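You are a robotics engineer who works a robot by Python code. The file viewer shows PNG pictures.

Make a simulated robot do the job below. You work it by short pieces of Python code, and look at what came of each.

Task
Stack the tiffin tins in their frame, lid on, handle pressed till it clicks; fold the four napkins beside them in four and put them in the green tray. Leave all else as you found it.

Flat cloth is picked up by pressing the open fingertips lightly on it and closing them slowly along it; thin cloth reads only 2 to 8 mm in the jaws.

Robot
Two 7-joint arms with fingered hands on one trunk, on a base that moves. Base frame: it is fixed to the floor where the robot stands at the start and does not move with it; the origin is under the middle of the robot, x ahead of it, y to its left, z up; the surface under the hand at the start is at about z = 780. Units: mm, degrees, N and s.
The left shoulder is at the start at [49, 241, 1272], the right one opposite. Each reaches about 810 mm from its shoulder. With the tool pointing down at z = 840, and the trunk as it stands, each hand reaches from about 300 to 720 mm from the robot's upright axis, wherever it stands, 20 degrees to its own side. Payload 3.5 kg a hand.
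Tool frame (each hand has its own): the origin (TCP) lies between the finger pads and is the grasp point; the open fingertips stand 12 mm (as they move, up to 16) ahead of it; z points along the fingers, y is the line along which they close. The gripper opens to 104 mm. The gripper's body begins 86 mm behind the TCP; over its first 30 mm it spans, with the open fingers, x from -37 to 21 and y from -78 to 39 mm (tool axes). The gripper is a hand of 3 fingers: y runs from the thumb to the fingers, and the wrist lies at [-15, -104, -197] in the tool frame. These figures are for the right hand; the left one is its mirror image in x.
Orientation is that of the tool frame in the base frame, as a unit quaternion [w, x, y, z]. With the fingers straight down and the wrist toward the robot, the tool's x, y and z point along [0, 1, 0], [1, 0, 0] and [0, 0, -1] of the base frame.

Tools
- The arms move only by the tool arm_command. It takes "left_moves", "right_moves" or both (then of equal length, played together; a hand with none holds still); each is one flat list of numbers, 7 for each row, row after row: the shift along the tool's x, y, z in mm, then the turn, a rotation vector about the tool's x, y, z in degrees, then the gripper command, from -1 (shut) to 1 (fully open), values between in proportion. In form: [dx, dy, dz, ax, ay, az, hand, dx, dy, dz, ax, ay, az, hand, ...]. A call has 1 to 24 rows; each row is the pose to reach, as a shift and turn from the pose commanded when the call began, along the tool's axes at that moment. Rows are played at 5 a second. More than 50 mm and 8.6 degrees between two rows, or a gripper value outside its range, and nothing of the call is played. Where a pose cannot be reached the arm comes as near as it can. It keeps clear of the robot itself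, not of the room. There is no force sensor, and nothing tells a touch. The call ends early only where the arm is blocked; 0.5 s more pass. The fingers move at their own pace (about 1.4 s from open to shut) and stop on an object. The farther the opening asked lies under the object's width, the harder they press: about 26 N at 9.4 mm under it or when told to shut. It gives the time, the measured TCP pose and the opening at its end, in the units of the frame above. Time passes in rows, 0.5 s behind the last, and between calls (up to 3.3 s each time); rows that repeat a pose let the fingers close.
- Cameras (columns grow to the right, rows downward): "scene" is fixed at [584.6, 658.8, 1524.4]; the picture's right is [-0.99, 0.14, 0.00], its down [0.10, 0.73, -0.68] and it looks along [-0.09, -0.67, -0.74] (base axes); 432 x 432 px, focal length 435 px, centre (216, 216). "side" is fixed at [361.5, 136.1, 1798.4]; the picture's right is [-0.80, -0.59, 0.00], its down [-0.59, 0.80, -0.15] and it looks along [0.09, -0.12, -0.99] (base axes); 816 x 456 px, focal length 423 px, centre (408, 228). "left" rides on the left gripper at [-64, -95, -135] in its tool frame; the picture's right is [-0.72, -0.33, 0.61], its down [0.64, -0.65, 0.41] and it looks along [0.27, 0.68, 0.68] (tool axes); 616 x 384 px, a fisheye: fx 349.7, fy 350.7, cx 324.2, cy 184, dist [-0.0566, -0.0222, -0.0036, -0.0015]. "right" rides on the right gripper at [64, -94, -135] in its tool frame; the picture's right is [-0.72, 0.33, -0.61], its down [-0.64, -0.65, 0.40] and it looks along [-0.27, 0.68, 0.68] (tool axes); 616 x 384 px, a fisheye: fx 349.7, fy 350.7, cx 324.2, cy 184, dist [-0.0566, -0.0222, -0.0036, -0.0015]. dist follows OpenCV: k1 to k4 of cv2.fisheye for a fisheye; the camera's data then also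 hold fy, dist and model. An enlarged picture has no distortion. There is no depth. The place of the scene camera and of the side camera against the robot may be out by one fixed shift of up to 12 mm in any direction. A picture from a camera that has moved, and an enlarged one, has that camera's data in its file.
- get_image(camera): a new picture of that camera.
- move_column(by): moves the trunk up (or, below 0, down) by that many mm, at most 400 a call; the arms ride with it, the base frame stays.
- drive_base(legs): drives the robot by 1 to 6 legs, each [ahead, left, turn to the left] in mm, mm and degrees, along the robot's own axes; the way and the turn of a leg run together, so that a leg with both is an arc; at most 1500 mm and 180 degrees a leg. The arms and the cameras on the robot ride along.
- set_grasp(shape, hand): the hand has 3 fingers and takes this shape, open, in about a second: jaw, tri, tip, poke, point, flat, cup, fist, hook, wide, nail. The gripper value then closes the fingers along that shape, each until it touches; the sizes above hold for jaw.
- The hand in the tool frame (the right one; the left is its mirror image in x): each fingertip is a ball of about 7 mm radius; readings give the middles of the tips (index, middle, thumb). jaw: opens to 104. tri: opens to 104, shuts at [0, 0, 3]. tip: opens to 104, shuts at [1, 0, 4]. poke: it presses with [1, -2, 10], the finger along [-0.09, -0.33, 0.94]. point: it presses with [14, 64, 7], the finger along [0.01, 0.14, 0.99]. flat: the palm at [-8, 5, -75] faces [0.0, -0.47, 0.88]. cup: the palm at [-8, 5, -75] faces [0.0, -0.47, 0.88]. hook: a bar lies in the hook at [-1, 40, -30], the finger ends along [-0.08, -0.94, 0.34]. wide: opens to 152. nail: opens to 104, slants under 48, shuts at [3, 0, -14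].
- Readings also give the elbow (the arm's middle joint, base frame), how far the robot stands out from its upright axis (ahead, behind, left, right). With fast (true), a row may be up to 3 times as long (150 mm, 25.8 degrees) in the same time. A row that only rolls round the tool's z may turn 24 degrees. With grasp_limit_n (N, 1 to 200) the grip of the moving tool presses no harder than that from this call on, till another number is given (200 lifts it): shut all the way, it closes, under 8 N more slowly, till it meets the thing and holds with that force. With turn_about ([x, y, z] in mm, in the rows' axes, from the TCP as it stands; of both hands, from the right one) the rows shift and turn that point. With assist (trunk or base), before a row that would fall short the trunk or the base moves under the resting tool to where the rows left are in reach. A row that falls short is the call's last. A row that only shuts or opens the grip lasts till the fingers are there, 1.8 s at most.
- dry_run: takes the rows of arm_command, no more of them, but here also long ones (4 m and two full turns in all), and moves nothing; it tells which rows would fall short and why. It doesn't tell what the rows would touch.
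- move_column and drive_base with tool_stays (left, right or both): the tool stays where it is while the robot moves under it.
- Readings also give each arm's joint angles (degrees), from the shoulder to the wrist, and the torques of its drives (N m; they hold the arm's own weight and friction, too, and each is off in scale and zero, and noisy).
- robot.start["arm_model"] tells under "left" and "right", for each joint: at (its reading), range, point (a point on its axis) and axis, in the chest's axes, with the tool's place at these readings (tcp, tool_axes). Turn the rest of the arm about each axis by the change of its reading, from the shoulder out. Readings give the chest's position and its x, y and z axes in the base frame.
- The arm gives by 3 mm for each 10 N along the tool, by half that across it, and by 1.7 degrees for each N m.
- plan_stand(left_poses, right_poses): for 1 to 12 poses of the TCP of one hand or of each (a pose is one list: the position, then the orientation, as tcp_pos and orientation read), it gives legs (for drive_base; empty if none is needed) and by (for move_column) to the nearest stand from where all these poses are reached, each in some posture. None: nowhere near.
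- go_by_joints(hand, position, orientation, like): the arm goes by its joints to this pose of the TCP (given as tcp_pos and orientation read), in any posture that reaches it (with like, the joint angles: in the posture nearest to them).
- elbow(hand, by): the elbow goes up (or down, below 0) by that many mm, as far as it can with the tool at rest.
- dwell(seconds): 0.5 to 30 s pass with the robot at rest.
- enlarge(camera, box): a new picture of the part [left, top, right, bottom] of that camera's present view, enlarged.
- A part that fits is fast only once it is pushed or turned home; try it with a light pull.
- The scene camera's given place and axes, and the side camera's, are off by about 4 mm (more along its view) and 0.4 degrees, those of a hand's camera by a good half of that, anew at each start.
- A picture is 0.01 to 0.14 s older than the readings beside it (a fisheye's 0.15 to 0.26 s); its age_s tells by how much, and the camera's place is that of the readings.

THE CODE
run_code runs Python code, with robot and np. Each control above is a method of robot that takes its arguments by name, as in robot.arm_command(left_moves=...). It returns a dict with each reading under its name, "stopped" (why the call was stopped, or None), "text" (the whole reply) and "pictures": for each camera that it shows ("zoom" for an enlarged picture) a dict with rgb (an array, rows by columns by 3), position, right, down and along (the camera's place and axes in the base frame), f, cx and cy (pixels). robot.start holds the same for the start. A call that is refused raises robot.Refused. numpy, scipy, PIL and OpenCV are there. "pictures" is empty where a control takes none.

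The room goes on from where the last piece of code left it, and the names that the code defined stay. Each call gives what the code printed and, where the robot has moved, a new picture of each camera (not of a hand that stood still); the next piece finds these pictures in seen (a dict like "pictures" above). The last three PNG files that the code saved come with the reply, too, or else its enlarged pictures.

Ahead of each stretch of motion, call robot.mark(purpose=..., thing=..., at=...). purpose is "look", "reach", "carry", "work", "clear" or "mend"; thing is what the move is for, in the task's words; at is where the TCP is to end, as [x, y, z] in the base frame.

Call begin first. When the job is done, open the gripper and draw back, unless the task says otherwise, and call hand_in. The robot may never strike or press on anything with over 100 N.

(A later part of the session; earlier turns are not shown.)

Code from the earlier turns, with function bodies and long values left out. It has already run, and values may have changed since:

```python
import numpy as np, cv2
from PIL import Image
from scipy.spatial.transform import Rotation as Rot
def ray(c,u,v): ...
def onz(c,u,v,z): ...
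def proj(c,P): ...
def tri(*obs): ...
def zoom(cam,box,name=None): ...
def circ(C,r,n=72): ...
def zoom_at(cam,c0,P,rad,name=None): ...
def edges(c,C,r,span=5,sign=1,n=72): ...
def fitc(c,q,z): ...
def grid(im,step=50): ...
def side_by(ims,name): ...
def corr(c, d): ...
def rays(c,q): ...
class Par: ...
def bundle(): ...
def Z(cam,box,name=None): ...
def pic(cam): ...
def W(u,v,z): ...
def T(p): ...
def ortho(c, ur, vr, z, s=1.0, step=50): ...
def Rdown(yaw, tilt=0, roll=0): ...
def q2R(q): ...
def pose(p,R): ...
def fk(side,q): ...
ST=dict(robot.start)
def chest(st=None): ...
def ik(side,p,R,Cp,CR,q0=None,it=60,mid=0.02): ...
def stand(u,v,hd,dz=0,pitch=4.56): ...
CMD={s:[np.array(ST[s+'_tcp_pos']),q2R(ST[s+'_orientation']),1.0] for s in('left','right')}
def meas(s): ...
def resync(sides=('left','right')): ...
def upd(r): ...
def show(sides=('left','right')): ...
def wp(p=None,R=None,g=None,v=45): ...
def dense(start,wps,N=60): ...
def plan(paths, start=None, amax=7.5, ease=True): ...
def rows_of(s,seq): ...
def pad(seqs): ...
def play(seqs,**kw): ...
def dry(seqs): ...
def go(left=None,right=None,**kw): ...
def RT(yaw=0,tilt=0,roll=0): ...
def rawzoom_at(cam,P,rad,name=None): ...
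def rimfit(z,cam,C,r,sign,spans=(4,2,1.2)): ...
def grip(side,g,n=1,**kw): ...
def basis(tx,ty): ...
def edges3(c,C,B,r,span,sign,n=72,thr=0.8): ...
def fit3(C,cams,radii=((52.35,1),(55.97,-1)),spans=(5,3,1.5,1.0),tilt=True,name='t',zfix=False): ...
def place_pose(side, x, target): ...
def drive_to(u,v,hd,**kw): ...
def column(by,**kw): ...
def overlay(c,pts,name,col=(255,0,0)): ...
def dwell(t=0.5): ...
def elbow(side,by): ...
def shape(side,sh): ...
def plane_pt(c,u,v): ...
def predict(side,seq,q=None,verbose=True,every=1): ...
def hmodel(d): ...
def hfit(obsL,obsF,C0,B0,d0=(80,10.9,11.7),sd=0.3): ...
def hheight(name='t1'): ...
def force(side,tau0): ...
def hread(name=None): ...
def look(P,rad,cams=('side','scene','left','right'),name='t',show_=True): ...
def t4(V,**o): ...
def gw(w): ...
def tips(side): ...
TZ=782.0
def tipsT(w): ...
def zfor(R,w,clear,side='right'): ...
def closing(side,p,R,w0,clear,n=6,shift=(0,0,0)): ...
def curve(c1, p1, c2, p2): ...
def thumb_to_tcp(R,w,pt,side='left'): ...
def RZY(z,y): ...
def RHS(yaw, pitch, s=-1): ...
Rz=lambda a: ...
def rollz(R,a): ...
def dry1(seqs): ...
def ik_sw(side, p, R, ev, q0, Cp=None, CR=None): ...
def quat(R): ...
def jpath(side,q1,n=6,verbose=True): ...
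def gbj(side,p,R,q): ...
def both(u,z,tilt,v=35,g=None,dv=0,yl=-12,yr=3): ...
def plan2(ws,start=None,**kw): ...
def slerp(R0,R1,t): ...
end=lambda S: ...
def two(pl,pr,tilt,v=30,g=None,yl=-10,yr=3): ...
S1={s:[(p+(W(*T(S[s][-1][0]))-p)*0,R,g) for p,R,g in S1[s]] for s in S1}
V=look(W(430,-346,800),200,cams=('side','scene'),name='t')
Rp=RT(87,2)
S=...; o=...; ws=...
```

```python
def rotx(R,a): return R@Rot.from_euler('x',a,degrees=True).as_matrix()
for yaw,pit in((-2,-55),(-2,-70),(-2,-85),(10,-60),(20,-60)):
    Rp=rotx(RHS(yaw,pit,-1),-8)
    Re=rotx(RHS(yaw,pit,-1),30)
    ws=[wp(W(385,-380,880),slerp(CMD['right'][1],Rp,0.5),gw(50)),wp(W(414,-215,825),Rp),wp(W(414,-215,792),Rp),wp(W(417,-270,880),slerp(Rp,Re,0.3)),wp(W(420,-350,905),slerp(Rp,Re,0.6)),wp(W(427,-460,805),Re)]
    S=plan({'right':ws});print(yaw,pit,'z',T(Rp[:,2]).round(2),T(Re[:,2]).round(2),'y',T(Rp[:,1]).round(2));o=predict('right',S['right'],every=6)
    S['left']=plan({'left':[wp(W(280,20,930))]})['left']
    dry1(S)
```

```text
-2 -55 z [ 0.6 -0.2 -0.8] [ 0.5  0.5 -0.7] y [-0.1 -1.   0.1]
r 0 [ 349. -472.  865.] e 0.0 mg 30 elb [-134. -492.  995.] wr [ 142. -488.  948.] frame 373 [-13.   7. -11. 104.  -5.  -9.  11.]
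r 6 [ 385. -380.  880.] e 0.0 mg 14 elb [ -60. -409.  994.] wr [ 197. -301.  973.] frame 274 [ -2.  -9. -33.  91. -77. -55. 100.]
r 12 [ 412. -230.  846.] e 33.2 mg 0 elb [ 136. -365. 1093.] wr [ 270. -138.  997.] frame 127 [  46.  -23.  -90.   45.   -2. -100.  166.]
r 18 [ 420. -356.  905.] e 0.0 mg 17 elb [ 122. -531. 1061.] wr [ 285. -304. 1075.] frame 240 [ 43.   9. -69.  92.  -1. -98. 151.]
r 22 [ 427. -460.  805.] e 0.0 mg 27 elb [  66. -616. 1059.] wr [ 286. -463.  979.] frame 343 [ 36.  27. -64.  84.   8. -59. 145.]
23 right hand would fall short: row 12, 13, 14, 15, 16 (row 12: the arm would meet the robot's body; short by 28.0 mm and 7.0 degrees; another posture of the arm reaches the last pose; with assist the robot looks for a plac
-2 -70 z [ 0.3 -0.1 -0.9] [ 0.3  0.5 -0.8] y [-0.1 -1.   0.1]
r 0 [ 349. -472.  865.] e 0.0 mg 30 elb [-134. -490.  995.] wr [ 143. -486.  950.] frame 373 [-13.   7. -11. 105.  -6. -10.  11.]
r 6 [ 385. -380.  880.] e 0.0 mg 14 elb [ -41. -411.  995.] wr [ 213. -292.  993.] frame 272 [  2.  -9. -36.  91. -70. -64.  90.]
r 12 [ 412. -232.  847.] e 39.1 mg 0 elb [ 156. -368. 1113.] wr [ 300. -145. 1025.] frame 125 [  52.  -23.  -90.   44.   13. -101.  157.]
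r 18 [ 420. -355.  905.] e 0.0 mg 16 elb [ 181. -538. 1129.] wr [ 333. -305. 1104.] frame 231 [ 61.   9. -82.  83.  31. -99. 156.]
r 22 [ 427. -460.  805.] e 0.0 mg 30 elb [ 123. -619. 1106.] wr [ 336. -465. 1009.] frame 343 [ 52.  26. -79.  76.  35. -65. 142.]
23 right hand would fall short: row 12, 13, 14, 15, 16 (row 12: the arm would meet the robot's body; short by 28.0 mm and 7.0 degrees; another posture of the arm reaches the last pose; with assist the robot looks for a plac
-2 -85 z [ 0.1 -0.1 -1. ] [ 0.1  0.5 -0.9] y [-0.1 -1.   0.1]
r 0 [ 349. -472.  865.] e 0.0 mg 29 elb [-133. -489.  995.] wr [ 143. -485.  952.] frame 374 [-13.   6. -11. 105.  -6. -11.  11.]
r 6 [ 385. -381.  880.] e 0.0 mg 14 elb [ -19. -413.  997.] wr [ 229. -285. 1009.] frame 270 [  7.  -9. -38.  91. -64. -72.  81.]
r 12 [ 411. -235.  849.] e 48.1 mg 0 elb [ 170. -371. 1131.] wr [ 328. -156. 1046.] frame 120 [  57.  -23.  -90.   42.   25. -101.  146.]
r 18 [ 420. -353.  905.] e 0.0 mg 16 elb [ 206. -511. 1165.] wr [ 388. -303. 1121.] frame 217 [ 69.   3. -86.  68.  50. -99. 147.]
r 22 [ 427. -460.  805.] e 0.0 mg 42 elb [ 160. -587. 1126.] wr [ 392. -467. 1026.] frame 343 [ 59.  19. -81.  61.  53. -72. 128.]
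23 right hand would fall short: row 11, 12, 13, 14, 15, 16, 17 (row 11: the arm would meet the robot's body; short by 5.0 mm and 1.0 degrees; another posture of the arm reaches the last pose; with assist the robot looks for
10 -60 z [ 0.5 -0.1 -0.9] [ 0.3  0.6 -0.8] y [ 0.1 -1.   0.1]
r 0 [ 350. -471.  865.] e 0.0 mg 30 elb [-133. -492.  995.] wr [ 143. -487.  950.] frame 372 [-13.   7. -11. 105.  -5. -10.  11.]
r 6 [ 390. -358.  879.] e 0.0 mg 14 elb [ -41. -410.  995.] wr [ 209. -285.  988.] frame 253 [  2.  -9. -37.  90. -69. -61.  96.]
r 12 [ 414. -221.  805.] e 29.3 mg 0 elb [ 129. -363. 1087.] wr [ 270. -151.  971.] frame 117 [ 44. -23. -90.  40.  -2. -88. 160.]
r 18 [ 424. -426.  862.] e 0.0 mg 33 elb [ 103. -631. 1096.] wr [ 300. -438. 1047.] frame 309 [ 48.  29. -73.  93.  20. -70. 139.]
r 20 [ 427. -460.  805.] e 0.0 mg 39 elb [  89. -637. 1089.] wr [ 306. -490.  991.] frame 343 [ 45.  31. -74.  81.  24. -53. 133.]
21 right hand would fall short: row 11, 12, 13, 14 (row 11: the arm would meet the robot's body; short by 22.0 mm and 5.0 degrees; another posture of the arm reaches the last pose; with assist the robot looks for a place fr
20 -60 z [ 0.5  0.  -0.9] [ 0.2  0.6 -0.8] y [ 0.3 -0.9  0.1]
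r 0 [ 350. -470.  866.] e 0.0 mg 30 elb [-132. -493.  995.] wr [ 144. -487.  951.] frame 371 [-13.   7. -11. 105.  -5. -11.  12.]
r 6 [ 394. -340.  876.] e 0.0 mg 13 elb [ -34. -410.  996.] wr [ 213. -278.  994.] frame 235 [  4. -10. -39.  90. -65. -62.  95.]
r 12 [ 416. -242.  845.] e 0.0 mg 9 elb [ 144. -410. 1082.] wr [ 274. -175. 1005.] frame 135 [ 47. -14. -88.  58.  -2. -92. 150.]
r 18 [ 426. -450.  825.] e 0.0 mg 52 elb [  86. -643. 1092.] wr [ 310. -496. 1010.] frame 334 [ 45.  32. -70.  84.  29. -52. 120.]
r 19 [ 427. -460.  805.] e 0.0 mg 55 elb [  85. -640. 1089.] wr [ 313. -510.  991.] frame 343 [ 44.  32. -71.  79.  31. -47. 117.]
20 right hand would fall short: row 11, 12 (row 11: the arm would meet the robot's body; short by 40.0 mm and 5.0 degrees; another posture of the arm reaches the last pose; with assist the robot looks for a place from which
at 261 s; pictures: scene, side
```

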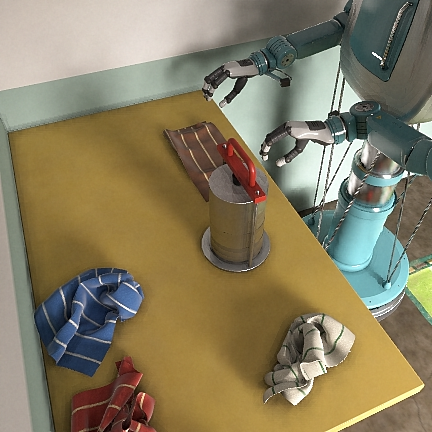

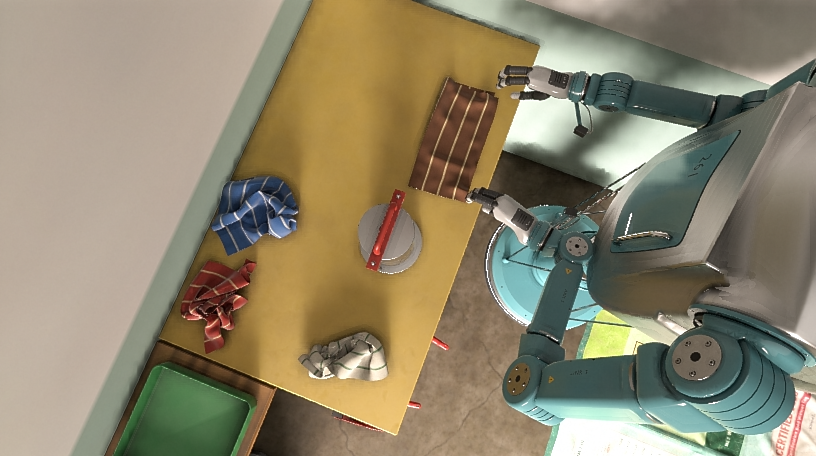

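```python
def roty(R,a): return R@Rot.from_euler('y',a,degrees=True).as_matrix()
def RL(yaw,tilt,lean):
    # lean>0: top of the hand leans to the -x side of the tool (for yaw -90: toward the robot)
    return roty(RT(yaw,tilt),lean)
print(T(RL(-90,0,20)[:,2]),T(RL(-90,0,20)[:,0]))
for lean in(0,15,25):
    Rp=RL(-88,-2,lean);Re=RL(-80,25,30)
    ws=[wp(W(385,-380,880),slerp(CMD['left'][1],Rp,0.6),gw(50)),wp(W(425,-475,825),Rp),wp(W(427,-478,792),Rp),wp(W(424,-430,880),slerp(Rp,Re,0.3)),wp(W(420,-340,905),slerp(Rp,Re,0.6)),wp(W(414,-235,805),Re)]
    S=plan({'left':ws});print(lean);o=predict('left',S['left'],every=3)
    S['right']=plan({'right':[wp(W(270,-520,930))]})['right']
    dry1(S)
```

```text
[ 0.3  0.  -0.9] [0.9 0.  0.3]
0
l 0 [ 321. -217.  865.] e 0.0 mg 35 elb [ 137.  113. 1033.] wr [ 126. -156.  955.] frame 169 [ 23.  31. -87. 109. -56. -79.  97.]
l 3 [ 351. -295.  877.] e 0.0 mg 36 elb [ 200.   81. 1058.] wr [ 196. -193. 1003.] frame 215 [ 38.  27. -88. 108. -30. -64.  78.]
l 6 [ 379. -366.  880.] e 0.0 mg 42 elb [ 264.   27. 1108.] wr [ 279. -244. 1039.] frame 170 [ 56.  19. -93.  95.   2. -47.  60.]
l 9 [ 403. -425.  870.] e 0.0 mg 26 elb [ 298.  -65. 1179.] wr [ 365. -307. 1056.] frame 176 [  74.    3. -109.   67.   55.  -24.   24.]
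l 12 [ 426. -477.  810.] e 34.2 mg 0 elb [ 219. -183. 1149.] wr [ 399. -353. 1019.] frame 229 [ 61. -23. -84.  11.  97. -35. -60.]
l 15 [ 424. -421.  885.] e 0.0 mg 28 elb [ 284.  -50. 1144.] wr [ 390. -298. 1068.] frame 160 [ 65.   5. -88.  64.  64. -32. -14.]
l 18 [ 418. -298.  891.] e 0.0 mg 47 elb [ 226.  101. 1089.] wr [ 331. -153. 1037.] frame 123 [ 44.  32. -73.  97.  24. -27.   2.]
l 21 [ 414. -235.  805.] e 0.0 mg 55 elb [ 144.  119. 1039.] wr [300. -82. 923.] frame 103 [ 22.  32. -58.  85.   7.  -2.  -2.]
22 left hand would fall short: row 12, 13, 14 (row 12: the arm is stretched; short by 5.0 mm and 1.0 degrees; another posture of the arm reaches the last pose; with assist the robot looks for a place from which the rows are
15
l 0 [ 322. -218.  865.] e 0.0 mg 35 elb [ 137.  111. 1032.] wr [ 126. -158.  954.] frame 170 [ 23.  31. -88. 109. -56. -79.  96.]
l 3 [ 354. -301.  878.] e 0.0 mg 38 elb [ 199.   70. 1053.] wr [ 191. -205.  998.] frame 219 [ 38.  25. -89. 106. -33. -66.  75.]
l 6 [ 383. -376.  880.] e 0.0 mg 39 elb [ 259.   10. 1100.] wr [ 266. -262. 1033.] frame 177 [ 55.  16. -93.  93.  -4. -51.  56.]
l 9 [ 408. -437.  864.] e 0.0 mg 23 elb [ 286.  -79. 1162.] wr [ 341. -329. 1048.] frame 187 [  70.   -0. -105.   66.   37.  -31.   27.]
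l 12 [ 427. -472.  807.] e 8.3 mg 0 elb [ 212. -183. 1139.] wr [ 376. -365. 1004.] frame 242 [ 59. -23. -90.  15.  86. -25. -53.]
l 15 [ 422. -386.  898.] e 0.0 mg 38 elb [ 265.    7. 1107.] wr [ 347. -258. 1065.] frame 152 [ 55.  15. -80.  84.  31. -37.   0.]
l 18 [ 416. -269.  862.] e 0.0 mg 48 elb [ 186.  119. 1064.] wr [ 311. -121.  993.] frame 117 [ 33.  34. -66.  96.  10. -19.   5.]
l 20 [ 414. -235.  805.] e 0.0 mg 55 elb [ 144.  119. 1039.] wr [300. -82. 923.] frame 103 [ 22.  32. -58.  85.   4.  -2.   2.]
21 left hand would fall short: row 12, 13 (row 12: joint 2 at its end (1 is at the shoulder); short by 9.0 mm and 1.0 degrees; another posture of the arm reaches the last pose; with assist the robot looks for a place from w
25
l 0 [ 322. -218.  865.] e 0.0 mg 35 elb [ 137.  109. 1031.] wr [ 125. -159.  953.] frame 170 [ 23.  31. -88. 108. -57. -80.  96.]
l 3 [ 354. -302.  878.] e 0.0 mg 39 elb [ 195.   63. 1049.] wr [ 184. -210.  992.] frame 219 [ 37.  24. -89. 105. -37. -68.  74.]
l 6 [ 384. -376.  880.] e 0.0 mg 37 elb [ 250.    3. 1089.] wr [ 250. -269. 1024.] frame 184 [ 52.  14. -93.  93. -12. -55.  55.]
l 9 [ 409. -439.  864.] e 0.0 mg 23 elb [ 276.  -77. 1142.] wr [ 315. -334. 1038.] frame 188 [  66.   -0. -102.   69.   20.  -37.   31.]
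l 12 [ 427. -471.  810.] e 0.0 mg 5 elb [ 220. -163. 1126.] wr [ 352. -372.  996.] frame 236 [ 58. -18. -94.  28.  54. -22. -23.]
l 15 [ 422. -384.  898.] e 0.0 mg 38 elb [ 256.   10. 1097.] wr [ 330. -258. 1058.] frame 158 [ 53.  15. -79.  86.  20. -38.   4.]
l 18 [ 416. -268.  862.] e 0.0 mg 48 elb [ 185.  120. 1064.] wr [ 308. -121.  991.] frame 120 [ 33.  34. -67.  96.   5. -18.   9.]
l 20 [ 414. -235.  805.] e 0.0 mg 55 elb [ 145.  119. 1040.] wr [300. -82. 923.] frame 103 [ 22.  32. -58.  85.  -1.  -2.   6.]
21 every row is in reach
at 261 s; pictures: scene, side
```

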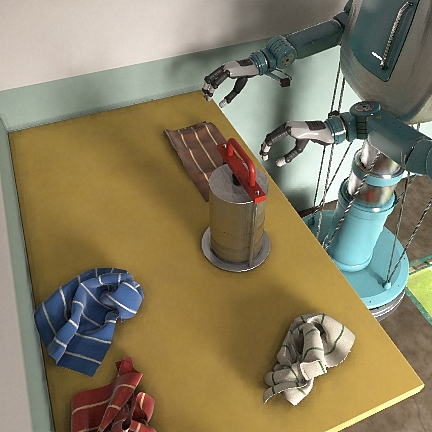

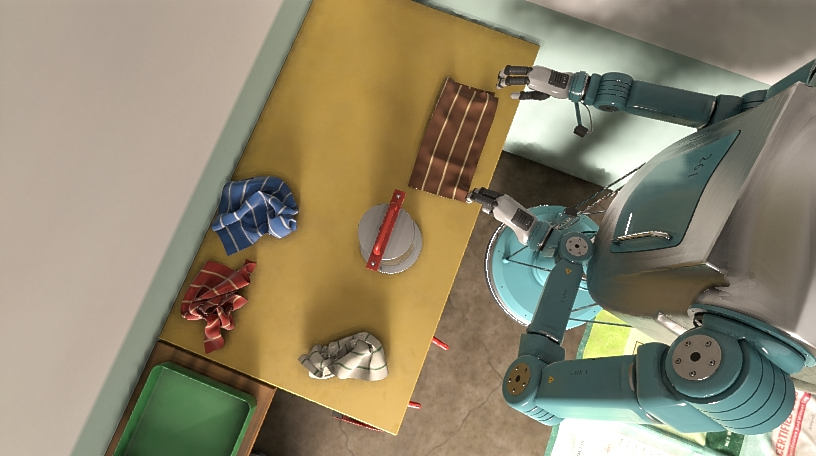

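```python
print(ST['left_width'],ST['left_fingertips'],ST['right_width'],ST['right_fingertips'])
Rp=RL(-88,-2,6)
S=plan({'left':[wp(W(365,-330,905),slerp(CMD['left'][1],RL(-88,-2,25),0.55),gw(48)),wp(W(425,-470,915),Rp,gw(48))],
        'right':[wp(W(315,-490,950)),wp(W(295,-505,1000),RT(0,42),gw(37))]})
o=predict('right',S['right'],every=4);o2=predict('left',S['left'],every=4)
robot.mark(purpose='reach',thing='brown napkin: right end',at=[float(x) for x in W(427,-474,793)])
if min(T(x[3][3])[1] for x in o)>-585 and dry1(S):
    play(S);show();column(-80);show();print(ST['left_fingertips'])
```

```text
38.6 [[-5.5, 27.6, 4.1], [10.8, 27.8, 4.0], [0.2, -28.2, 2.6]] 37.1 [[5.2, 27.3, 3.3], [-10.7, 26.8, 4.0], [-1.5, -26.2, 3.3]]
r 0 [ 342. -479.  870.] e 0.0 mg 37 elb [-139. -524. 1000.] wr [ 136. -505.  954.] frame 383 [-13.  14. -13. 106.  -3.  -9.  12.]
r 4 [ 322. -486.  929.] e 0.0 mg 23 elb [-162. -543. 1011.] wr [ 117. -512. 1013.] frame 397 [-18.  18. -11. 121.  -1. -20.  13.]
r 8 [ 306. -496.  975.] e 0.0 mg 12 elb [-176. -555. 1020.] wr [  99. -519. 1057.] frame 413 [-20.  20.  -8. 132.   1. -27.  14.]
r 12 [ 295. -505. 1000.] e 0.0 mg 7 elb [-188. -548. 1023.] wr [  85. -520. 1077.] frame 425 [-23.  19.  -5. 137.  -0. -29.  15.]
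l 0 [ 319. -211.  866.] e 0.0 mg 35 elb [ 134.  114. 1032.] wr [ 121. -154.  952.] frame 167 [ 23.  31. -88. 109. -58. -80.  96.]
l 4 [ 350. -292.  897.] e 0.0 mg 32 elb [ 208.   78. 1063.] wr [ 187. -198. 1018.] frame 213 [ 40.  27. -90. 112. -31. -68.  65.]
l 8 [ 389. -387.  911.] e 0.0 mg 38 elb [ 286.   -0. 1139.] wr [ 296. -274. 1080.] frame 174 [ 64.  15. -94.  93.  16. -48.  38.]
l 12 [ 425. -470.  915.] e 0.0 mg 10 elb [ 266. -146. 1182.] wr [ 416. -373. 1116.] frame 232 [ 71. -13. -85.  37.  83. -45. -35.]
13 every row is in reach
left uvz [ 425.3 -470.3  915. ] err [ 0.3 -0.3  0. ] rot [ 0.3  0.2 -0.2] w 46.4 q [ 73. -14. -90.  36.  88. -44. -36.] elb [ 267. -148. 1188.]
right uvz [ 296.1 -504.9  999.3] err [ 1.1  0.1 -0.7] rot [-0.1 -0.  -0.2] w 37.2 q [-23.  19.  -5. 137.  -0. -29.  15.] elb [-187. -547. 1022.]
t 263.7 base [ -68.8 -225.7] 4.6 chest [ -41.4 -232.3 1291.3] stopped None
left uvz [ 425.7 -469.8  835.3] err [0. 0. 0.] rot [0. 0. 0.] w 46.4 q [ 61. -13. -57.  47.  51. -58. -34.] elb [ 264. -140. 1053.]
right uvz [ 295.5 -505.   920.7] err [0. 0. 0.] rot [0. 0. 0.] w 37.2 q [-24.  17.  -4. 140.   1. -27.  11.] elb [-189. -538.  948.]
t 265.2 base [ -68.9 -225.6] 4.6 chest [ -23.2 -235.9 1211.6] stopped None
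[[-6.3, 30.8, 4.6], [11.0, 31.2, 4.2], [0.2, -31.4, 3.2]]
at 265 s; pictures: scene, right, left, side
```

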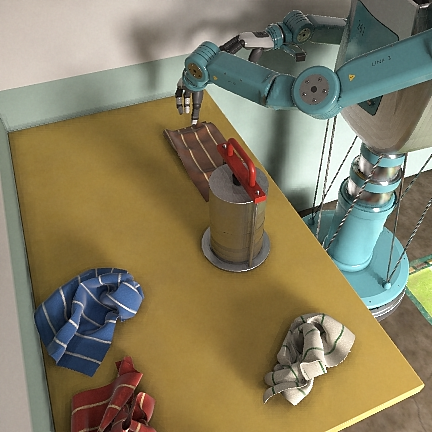

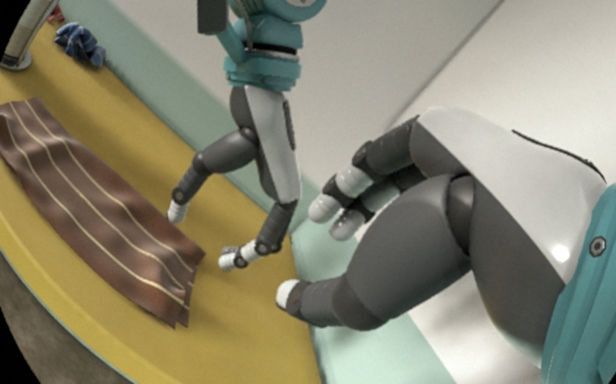

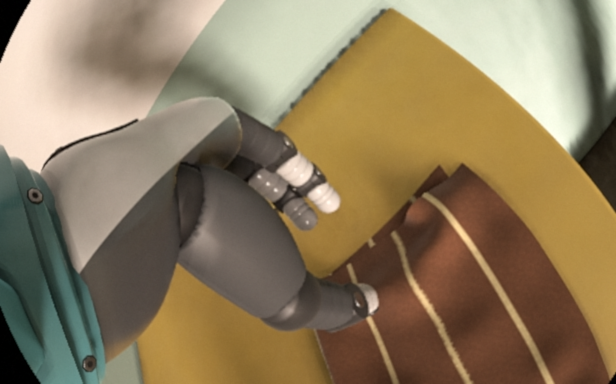

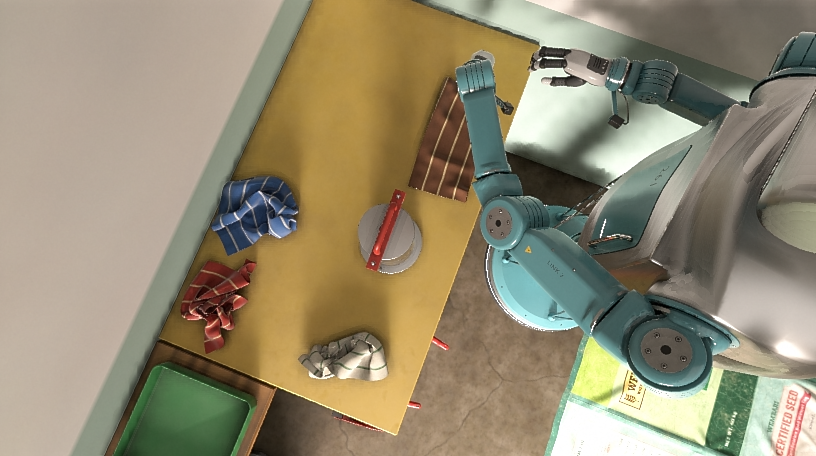

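```python
V=look(W(427,-478,790),85,cams=('left','right'),name='t')
Image.fromarray(np.hstack([ortho(V['left'],(340,520),(-540,-400),784,3,20),ortho(V['right'],(340,520),(-540,-400),784,3,20)])).save('a.png')
```

```text
views ['left', 'right']
at 265 s; pictures: t_h.png, a.png
```

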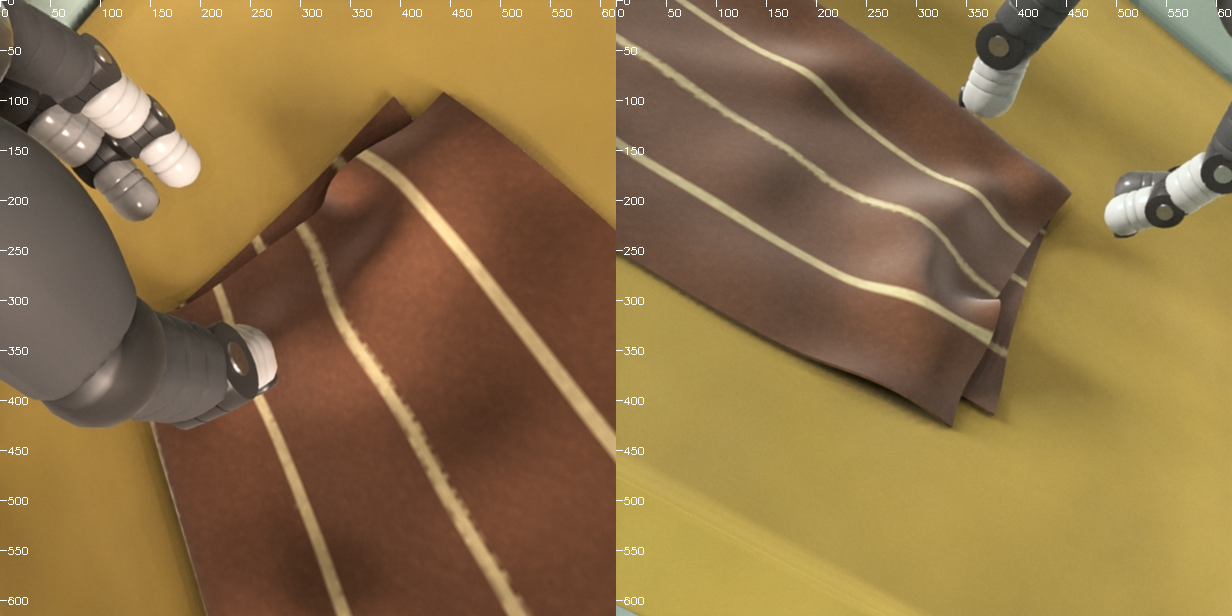

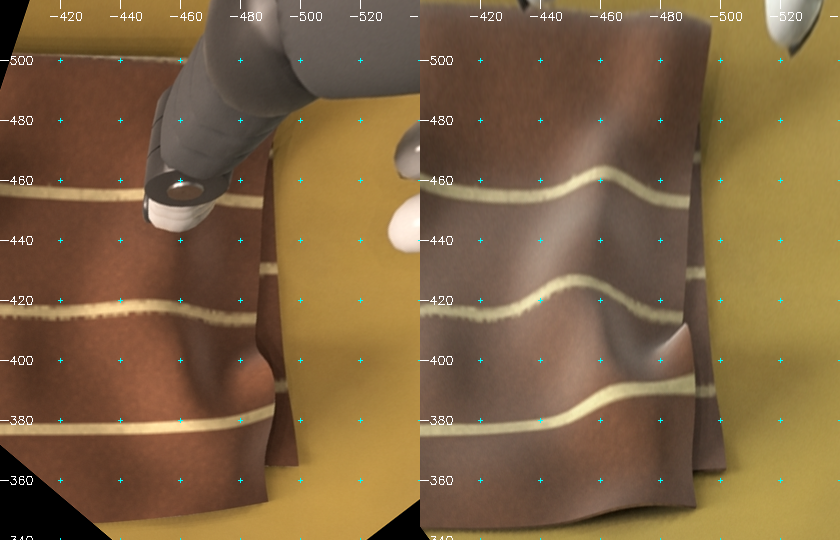

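```python
Rp=RL(-88,-1,4)
ft=np.array([[-6,30.8,4.5],[11,31,4.1],[0,-31.4,3.2]])
off=T(ft@Rp.T);print(off)
z0=TZ+7-0.8-off[0,2];print(z0)
p0=W(424,-474,z0)
S=plan({'left':[wp(W(424,-474,z0+14),Rp,v=20),wp(p0,Rp,v=8)]})
w0=48;n=8
cl=[(p0-Rp[:,1]*(w0/2)*i/n,Rp,gw(w0*(1-i/n))) for i in range(1,n+1)]
cl=[(W(*T(p)[:2],z0),R,g) for p,R,g in cl]
S['left']+=cl+[cl[-1]]
robot.mark(purpose='reach',thing='brown napkin: right end',at=[float(x) for x in cl[-1][0]])
if dry1(S):
    play(S,grasp_limit_n=12);show(['left']);print(tips('left'))
V=look(W(427,-455,795),70,cams=('left','right','side','scene'),name='t')
```

```text
[[ -4.6 -30.9  -5.4]
 [ 12.3 -30.5  -3.9]
 [ -0.9  31.4  -2.6]]
793.6443637391444
14 every row is in reach
left uvz [ 423.4 -450.7  793.7] err [ 0.2 -0.6  0.1] rot [-0.1 -0.3 -0. ] w 13.4 q [ 67.  -7. -82.  46.  75. -44. -32.] elb [ 285. -116. 1065.]
t 268.5 base [ -68.8 -225.7] 4.6 chest [ -22.6 -236.  1211.3] stopped None
[[ 419.4 -460.4  791.3]
 [ 434.6 -461.9  793. ]
 [ 423.  -445.7  793.6]]
views ['left', 'right', 'side', 'scene']
at 269 s; pictures: scene, left, side, t_f.png, t_h.png
```

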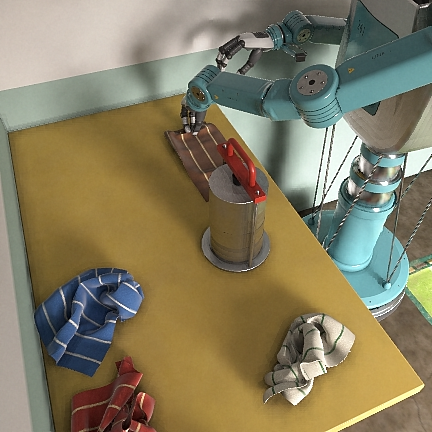

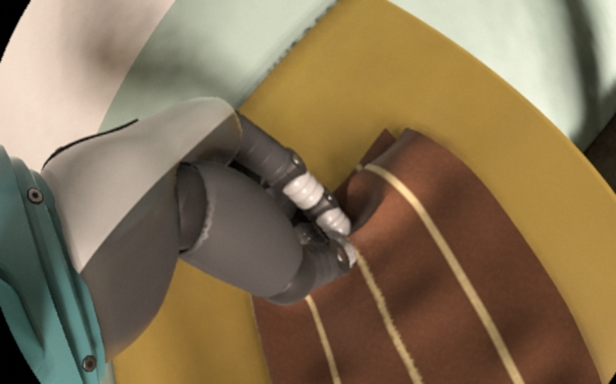

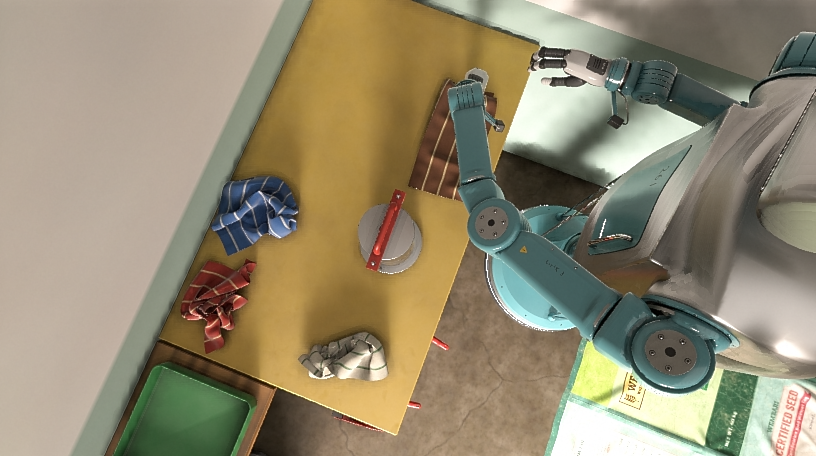

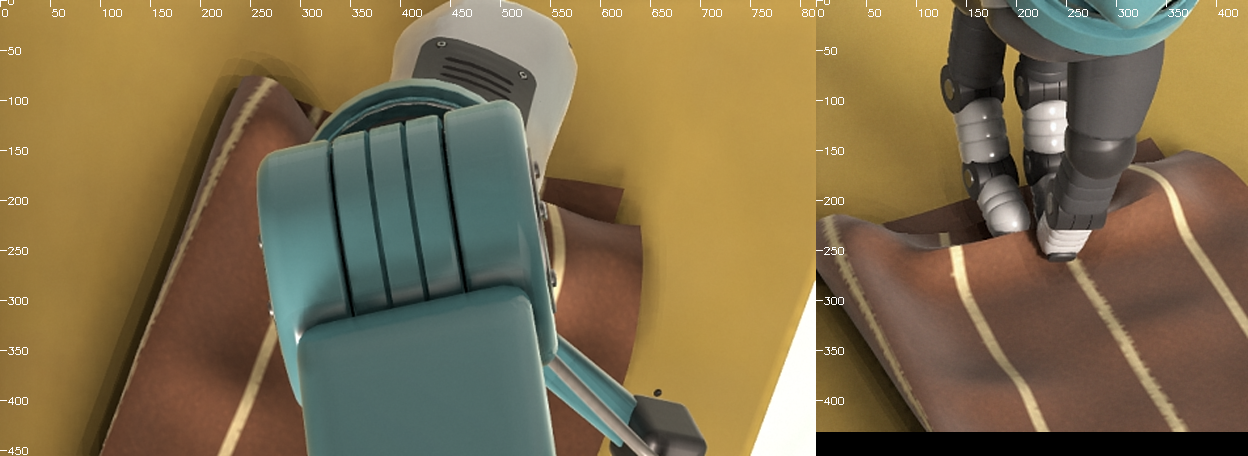

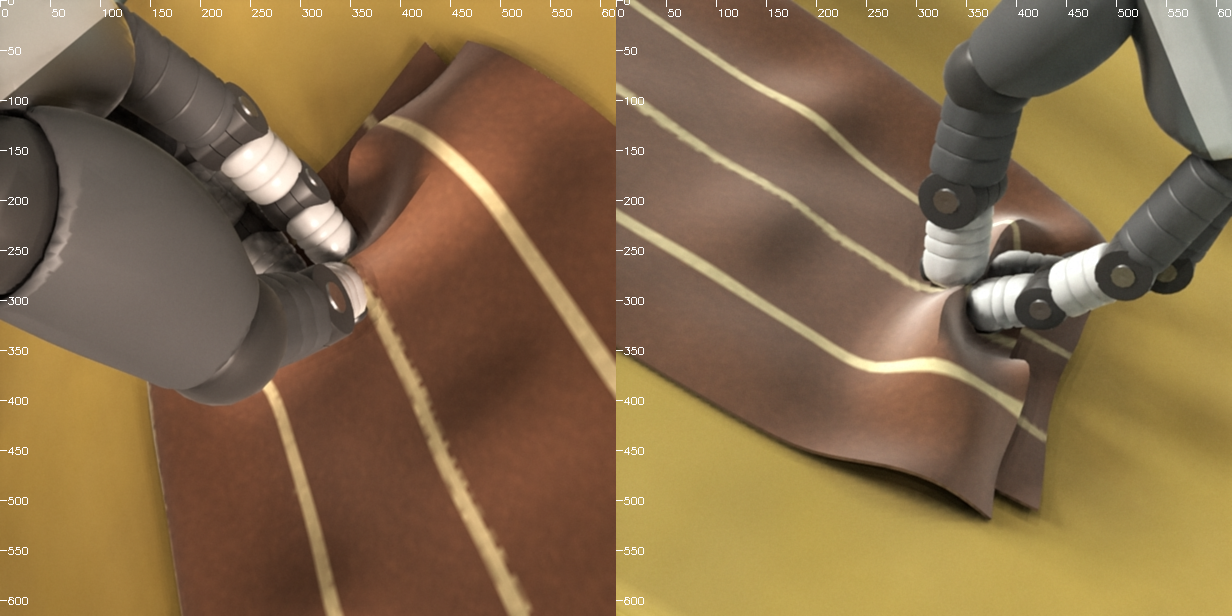

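```python
show(['left']);print(ST['left_fingertips'],ST['left_joint torques'])
print('lower corner',t4(V,left=(426,43),right=(426,512),side=(624,188)))
print('top corner',t4(V,left=(468,42),right=(376,519),side=(641,226)))
print('lower stripe',t4(V,left=(366,124),right=(430,439)))
V=look(W(424,-458,790),28,cams=('left','right','scene'),name='t')
for cam in V:
    im=V[cam]['rgb'].copy()
    for tp in tips('left'):
        P=W(*tp);q=proj(V[cam],P[None])[0];d=np.linalg.norm(P-V[cam]['position']);r=7*V[cam]['f']/d
        cv2.circle(im,(int(q[0]),int(q[1])),int(r),(255,0,0),1)
        q=proj(V[cam],W(tp[0],tp[1],TZ)[None])[0];cv2.drawMarker(im,(int(q[0]),int(q[1])),(0,255,0),cv2.MARKER_CROSS,9,1)
    V[cam]['ov']=im
side_by([V[k]['ov'] for k in('left','right','scene')],'a')
```

```text
left uvz [ 423.4 -450.7  793.7] err [ 0.2 -0.6  0.1] rot [-0.1 -0.3 -0. ] w 13.4 q [ 67.  -7. -82.  46.  75. -44. -32.] elb [ 285. -116. 1065.]
t 268.5 base [ -68.8 -225.7] 4.6 chest [ -22.6 -236.  1211.3] stopped None
[[-4.4, 9.6, 1.9], [10.8, 11.6, 1.3], [-0.2, -5.0, 0.2]] [11.24, -3.26, 3.58, 2.43, 0.13, 0.1, 0.02]
lower corner (array([ 369.4, -501.1,  782. ]), array([0.9, 1.2, 0.4]))
top corner (array([ 360.1, -491.2,  781.1]), array([0.8, 0.9, 0.5]))
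lower stripe (array([ 398.3, -496. ,  779.4]), array([0.8, 0.8]))
views ['left', 'right', 'scene']
at 269 s; pictures: t_f.png, t_h.png, a.png
```

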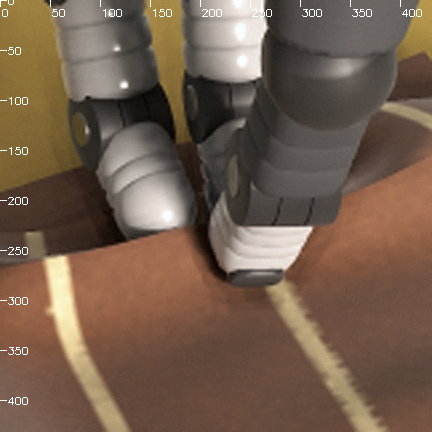

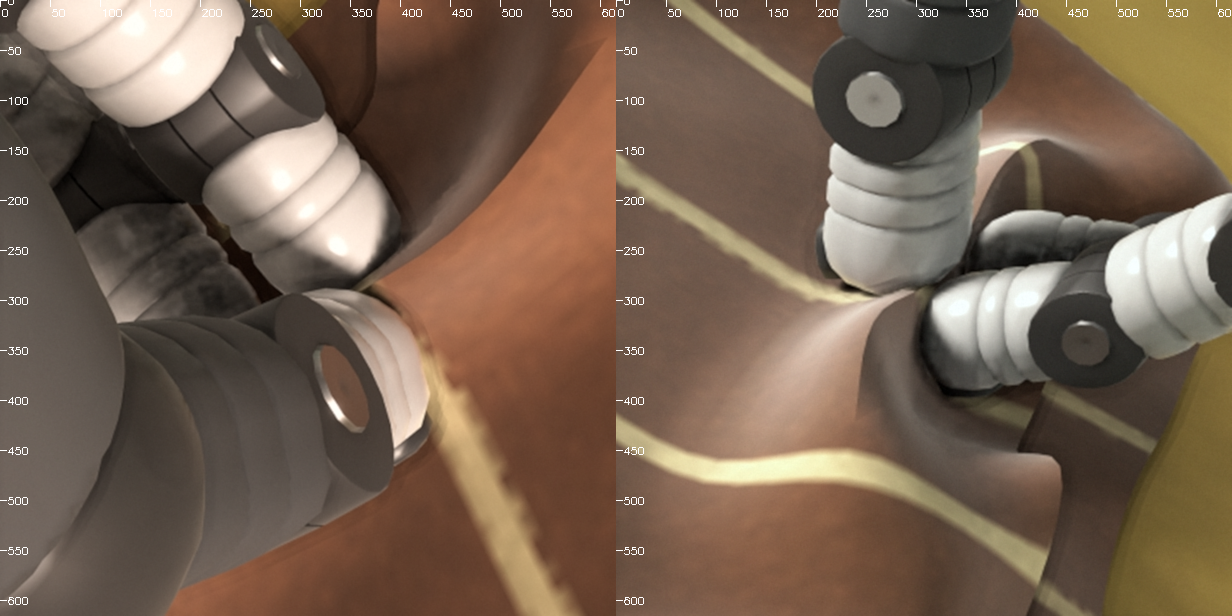

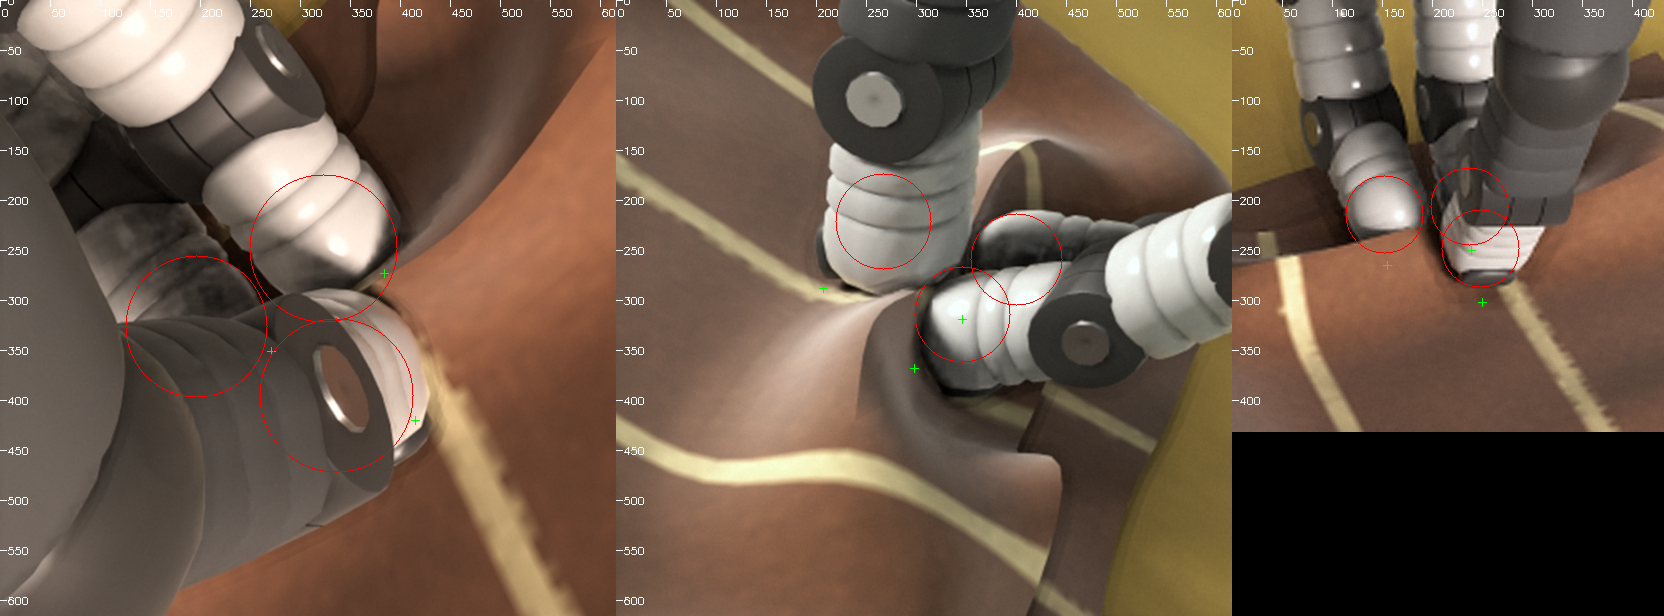

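```python
z0=790.3
robot.mark(purpose='mend',thing='brown napkin: right end',at=[float(x) for x in W(424,-474,z0)])
S={'left':[(W(423.5,-458,798),Rp,gw(18)),(W(424,-467,803),Rp,gw(36)),(W(424,-473,803),Rp,gw(50)),(W(424,-474,797),Rp,gw(50)),(W(424,-474,z0),Rp,gw(50))]}
play(S);show(['left']);print(ST['left_fingertips'],tips('left'),ST['left_joint torques'])
V=look(W(427,-470,795),60,cams=('left','right'),name='t')
```

```text
left uvz [ 424.2 -475.7  792.6] err [ 0.2 -1.7  2.3] rot [-0.5 -0.3 -0.1] w 47.8 q [ 67. -15. -79.  33.  78. -43. -40.] elb [ 267. -154. 1073.]
t 270.3 base [ -68.8 -225.7] 4.6 chest [ -22.9 -235.7 1211.4] stopped None
[[-5.9, 30.5, 3.8], [11.3, 31.4, 3.6], [-0.6, -32.9, 2.8]] [[ 419.6 -506.3  788.1]
 [ 436.8 -506.7  789.6]
 [ 422.8 -442.8  790.1]] [8.76, -2.95, 2.09, 2.2, 0.01, 0.12, -0.03]
views ['left', 'right']
at 270 s; pictures: scene, left, side, t_h.png
```

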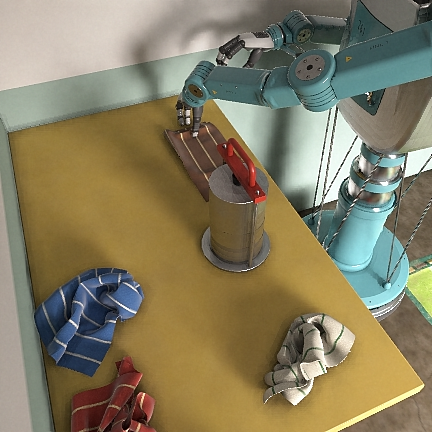

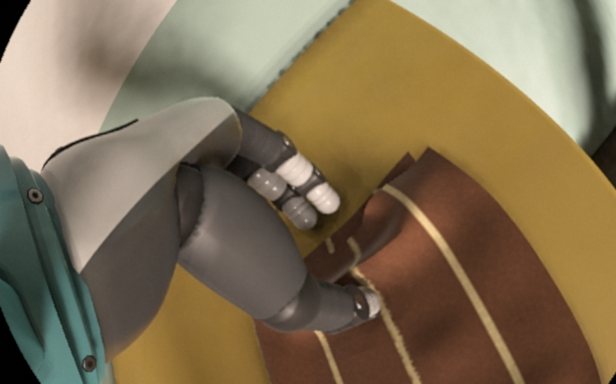

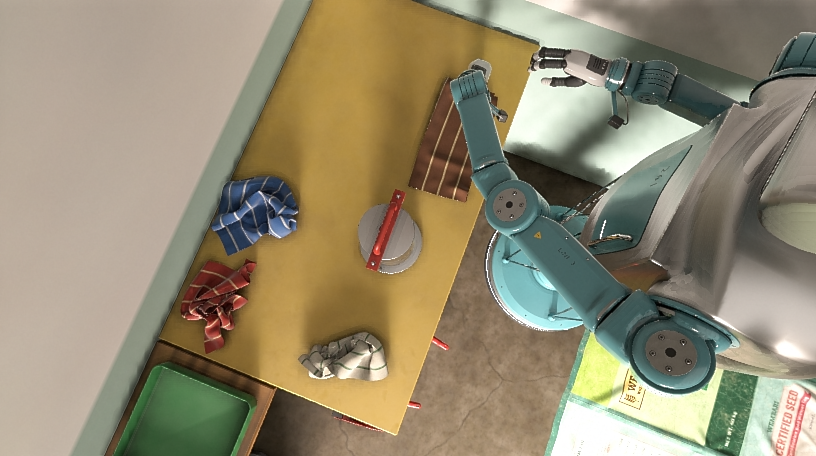

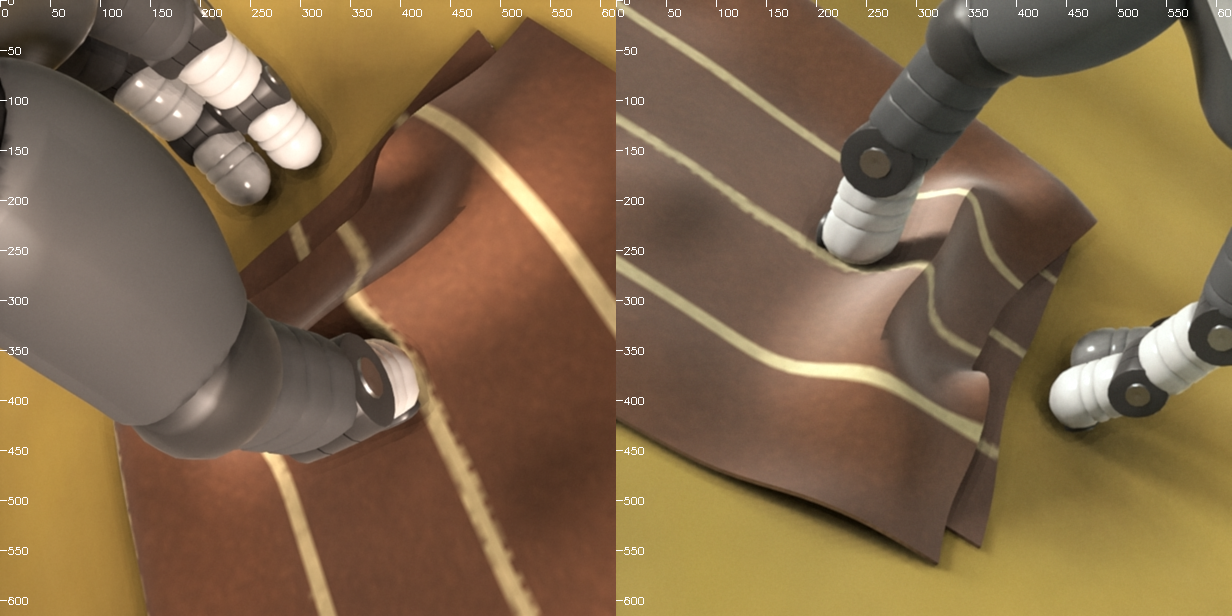

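```python
w0=50;n=9;p0=W(424,-474,z0)
cl=[(W(*T(p0-Rp[:,1]*(w0/2)*i/n)[:2],z0-1.0*i/n),Rp,gw(w0*(1-i/n))) for i in range(1,n+1)]
robot.mark(purpose='reach',thing='brown napkin: right end',at=[float(x) for x in cl[-1][0]])
play({'left':cl+[cl[-1]]},grasp_limit_n=14);show(['left']);print(ST['left_fingertips'],tips('left'))
V=look(W(427,-460,795),60,cams=('left','right','scene','side'),name='t')
```

```text
left uvz [ 423.4 -451.3  792.1] err [ 0.3 -2.3  2.8] rot [-0.3 -0.2 -0. ] w 9.4 q [ 68.  -7. -84.  46.  77. -43. -33.] elb [ 284. -117. 1067.]
t 272.8 base [ -68.8 -225.7] 4.6 chest [ -23.  -236.  1211.4] stopped None
[[-5.8, 10.1, 3.2], [11.1, 9.6, 1.9], [0.5, -4.3, -0.6]] [[ 418.2 -461.5  788.4]
 [ 434.9 -460.5  790.9]
 [ 423.7 -447.   792.8]]
views ['left', 'right', 'scene', 'side']
at 273 s; pictures: scene, left, side, t_f.png, t_h.png
```

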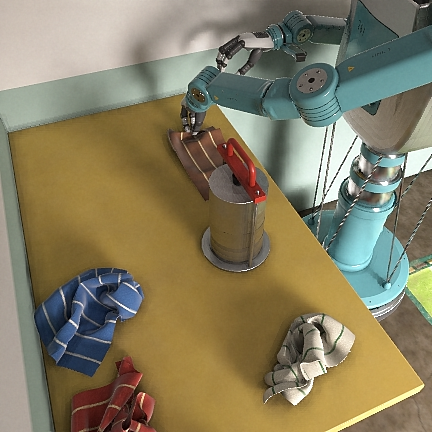

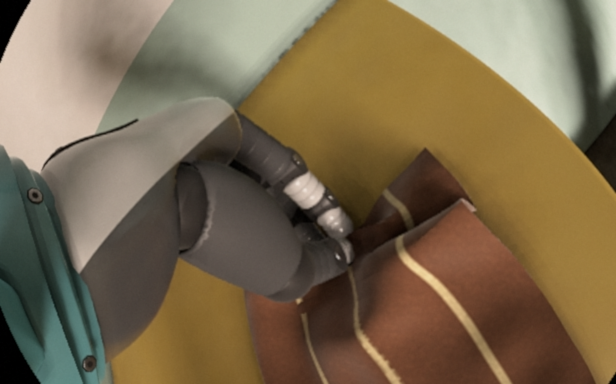

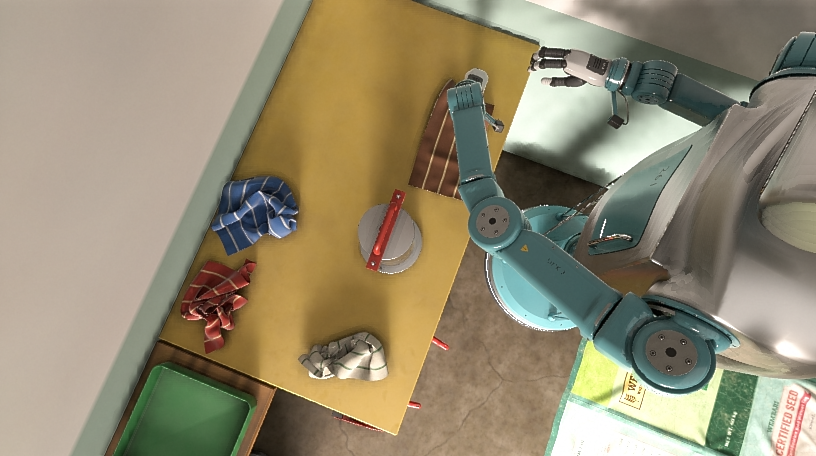

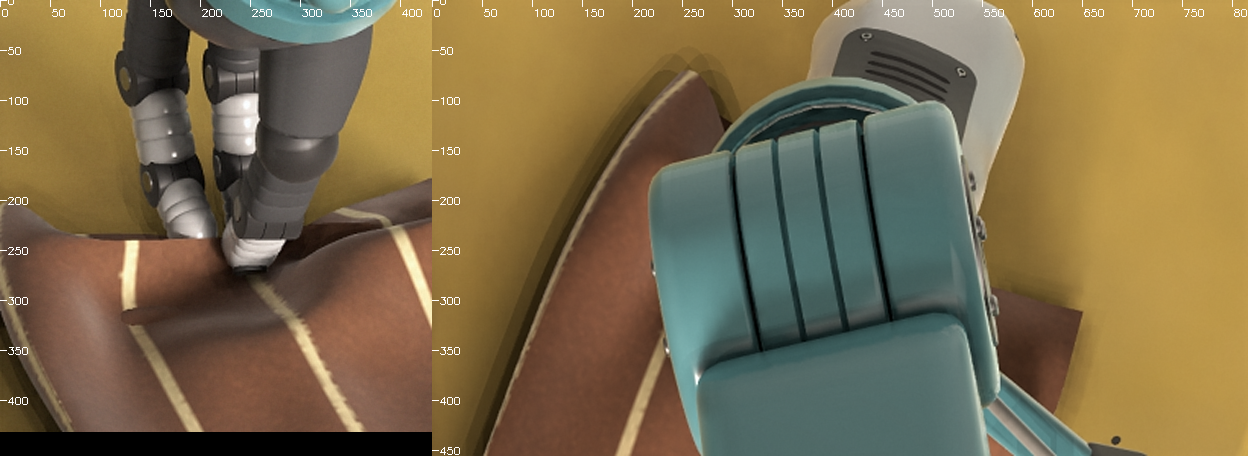

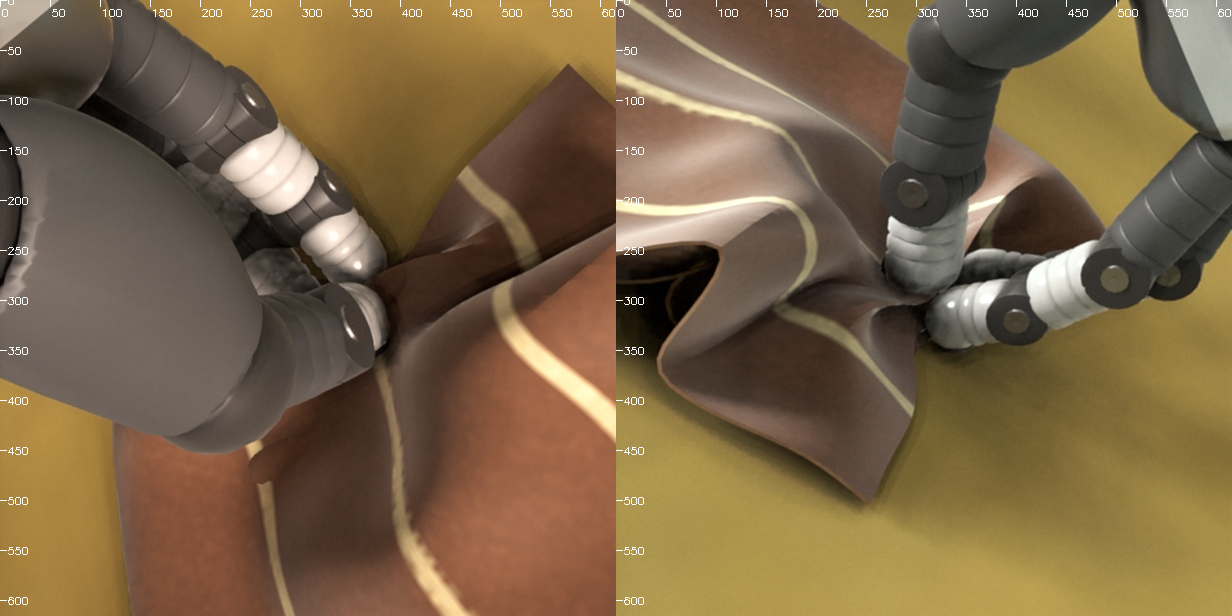

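```python
V=look(W(424,-455,790),25,cams=('left','right'),name='t')
V=look(W(424,-420,790),110,cams=('left','right','scene'),name='u')
```

```text
views ['left', 'right']
views ['left', 'right', 'scene']
at 273 s; pictures: t_h.png, u_f.png, u_h.png
```

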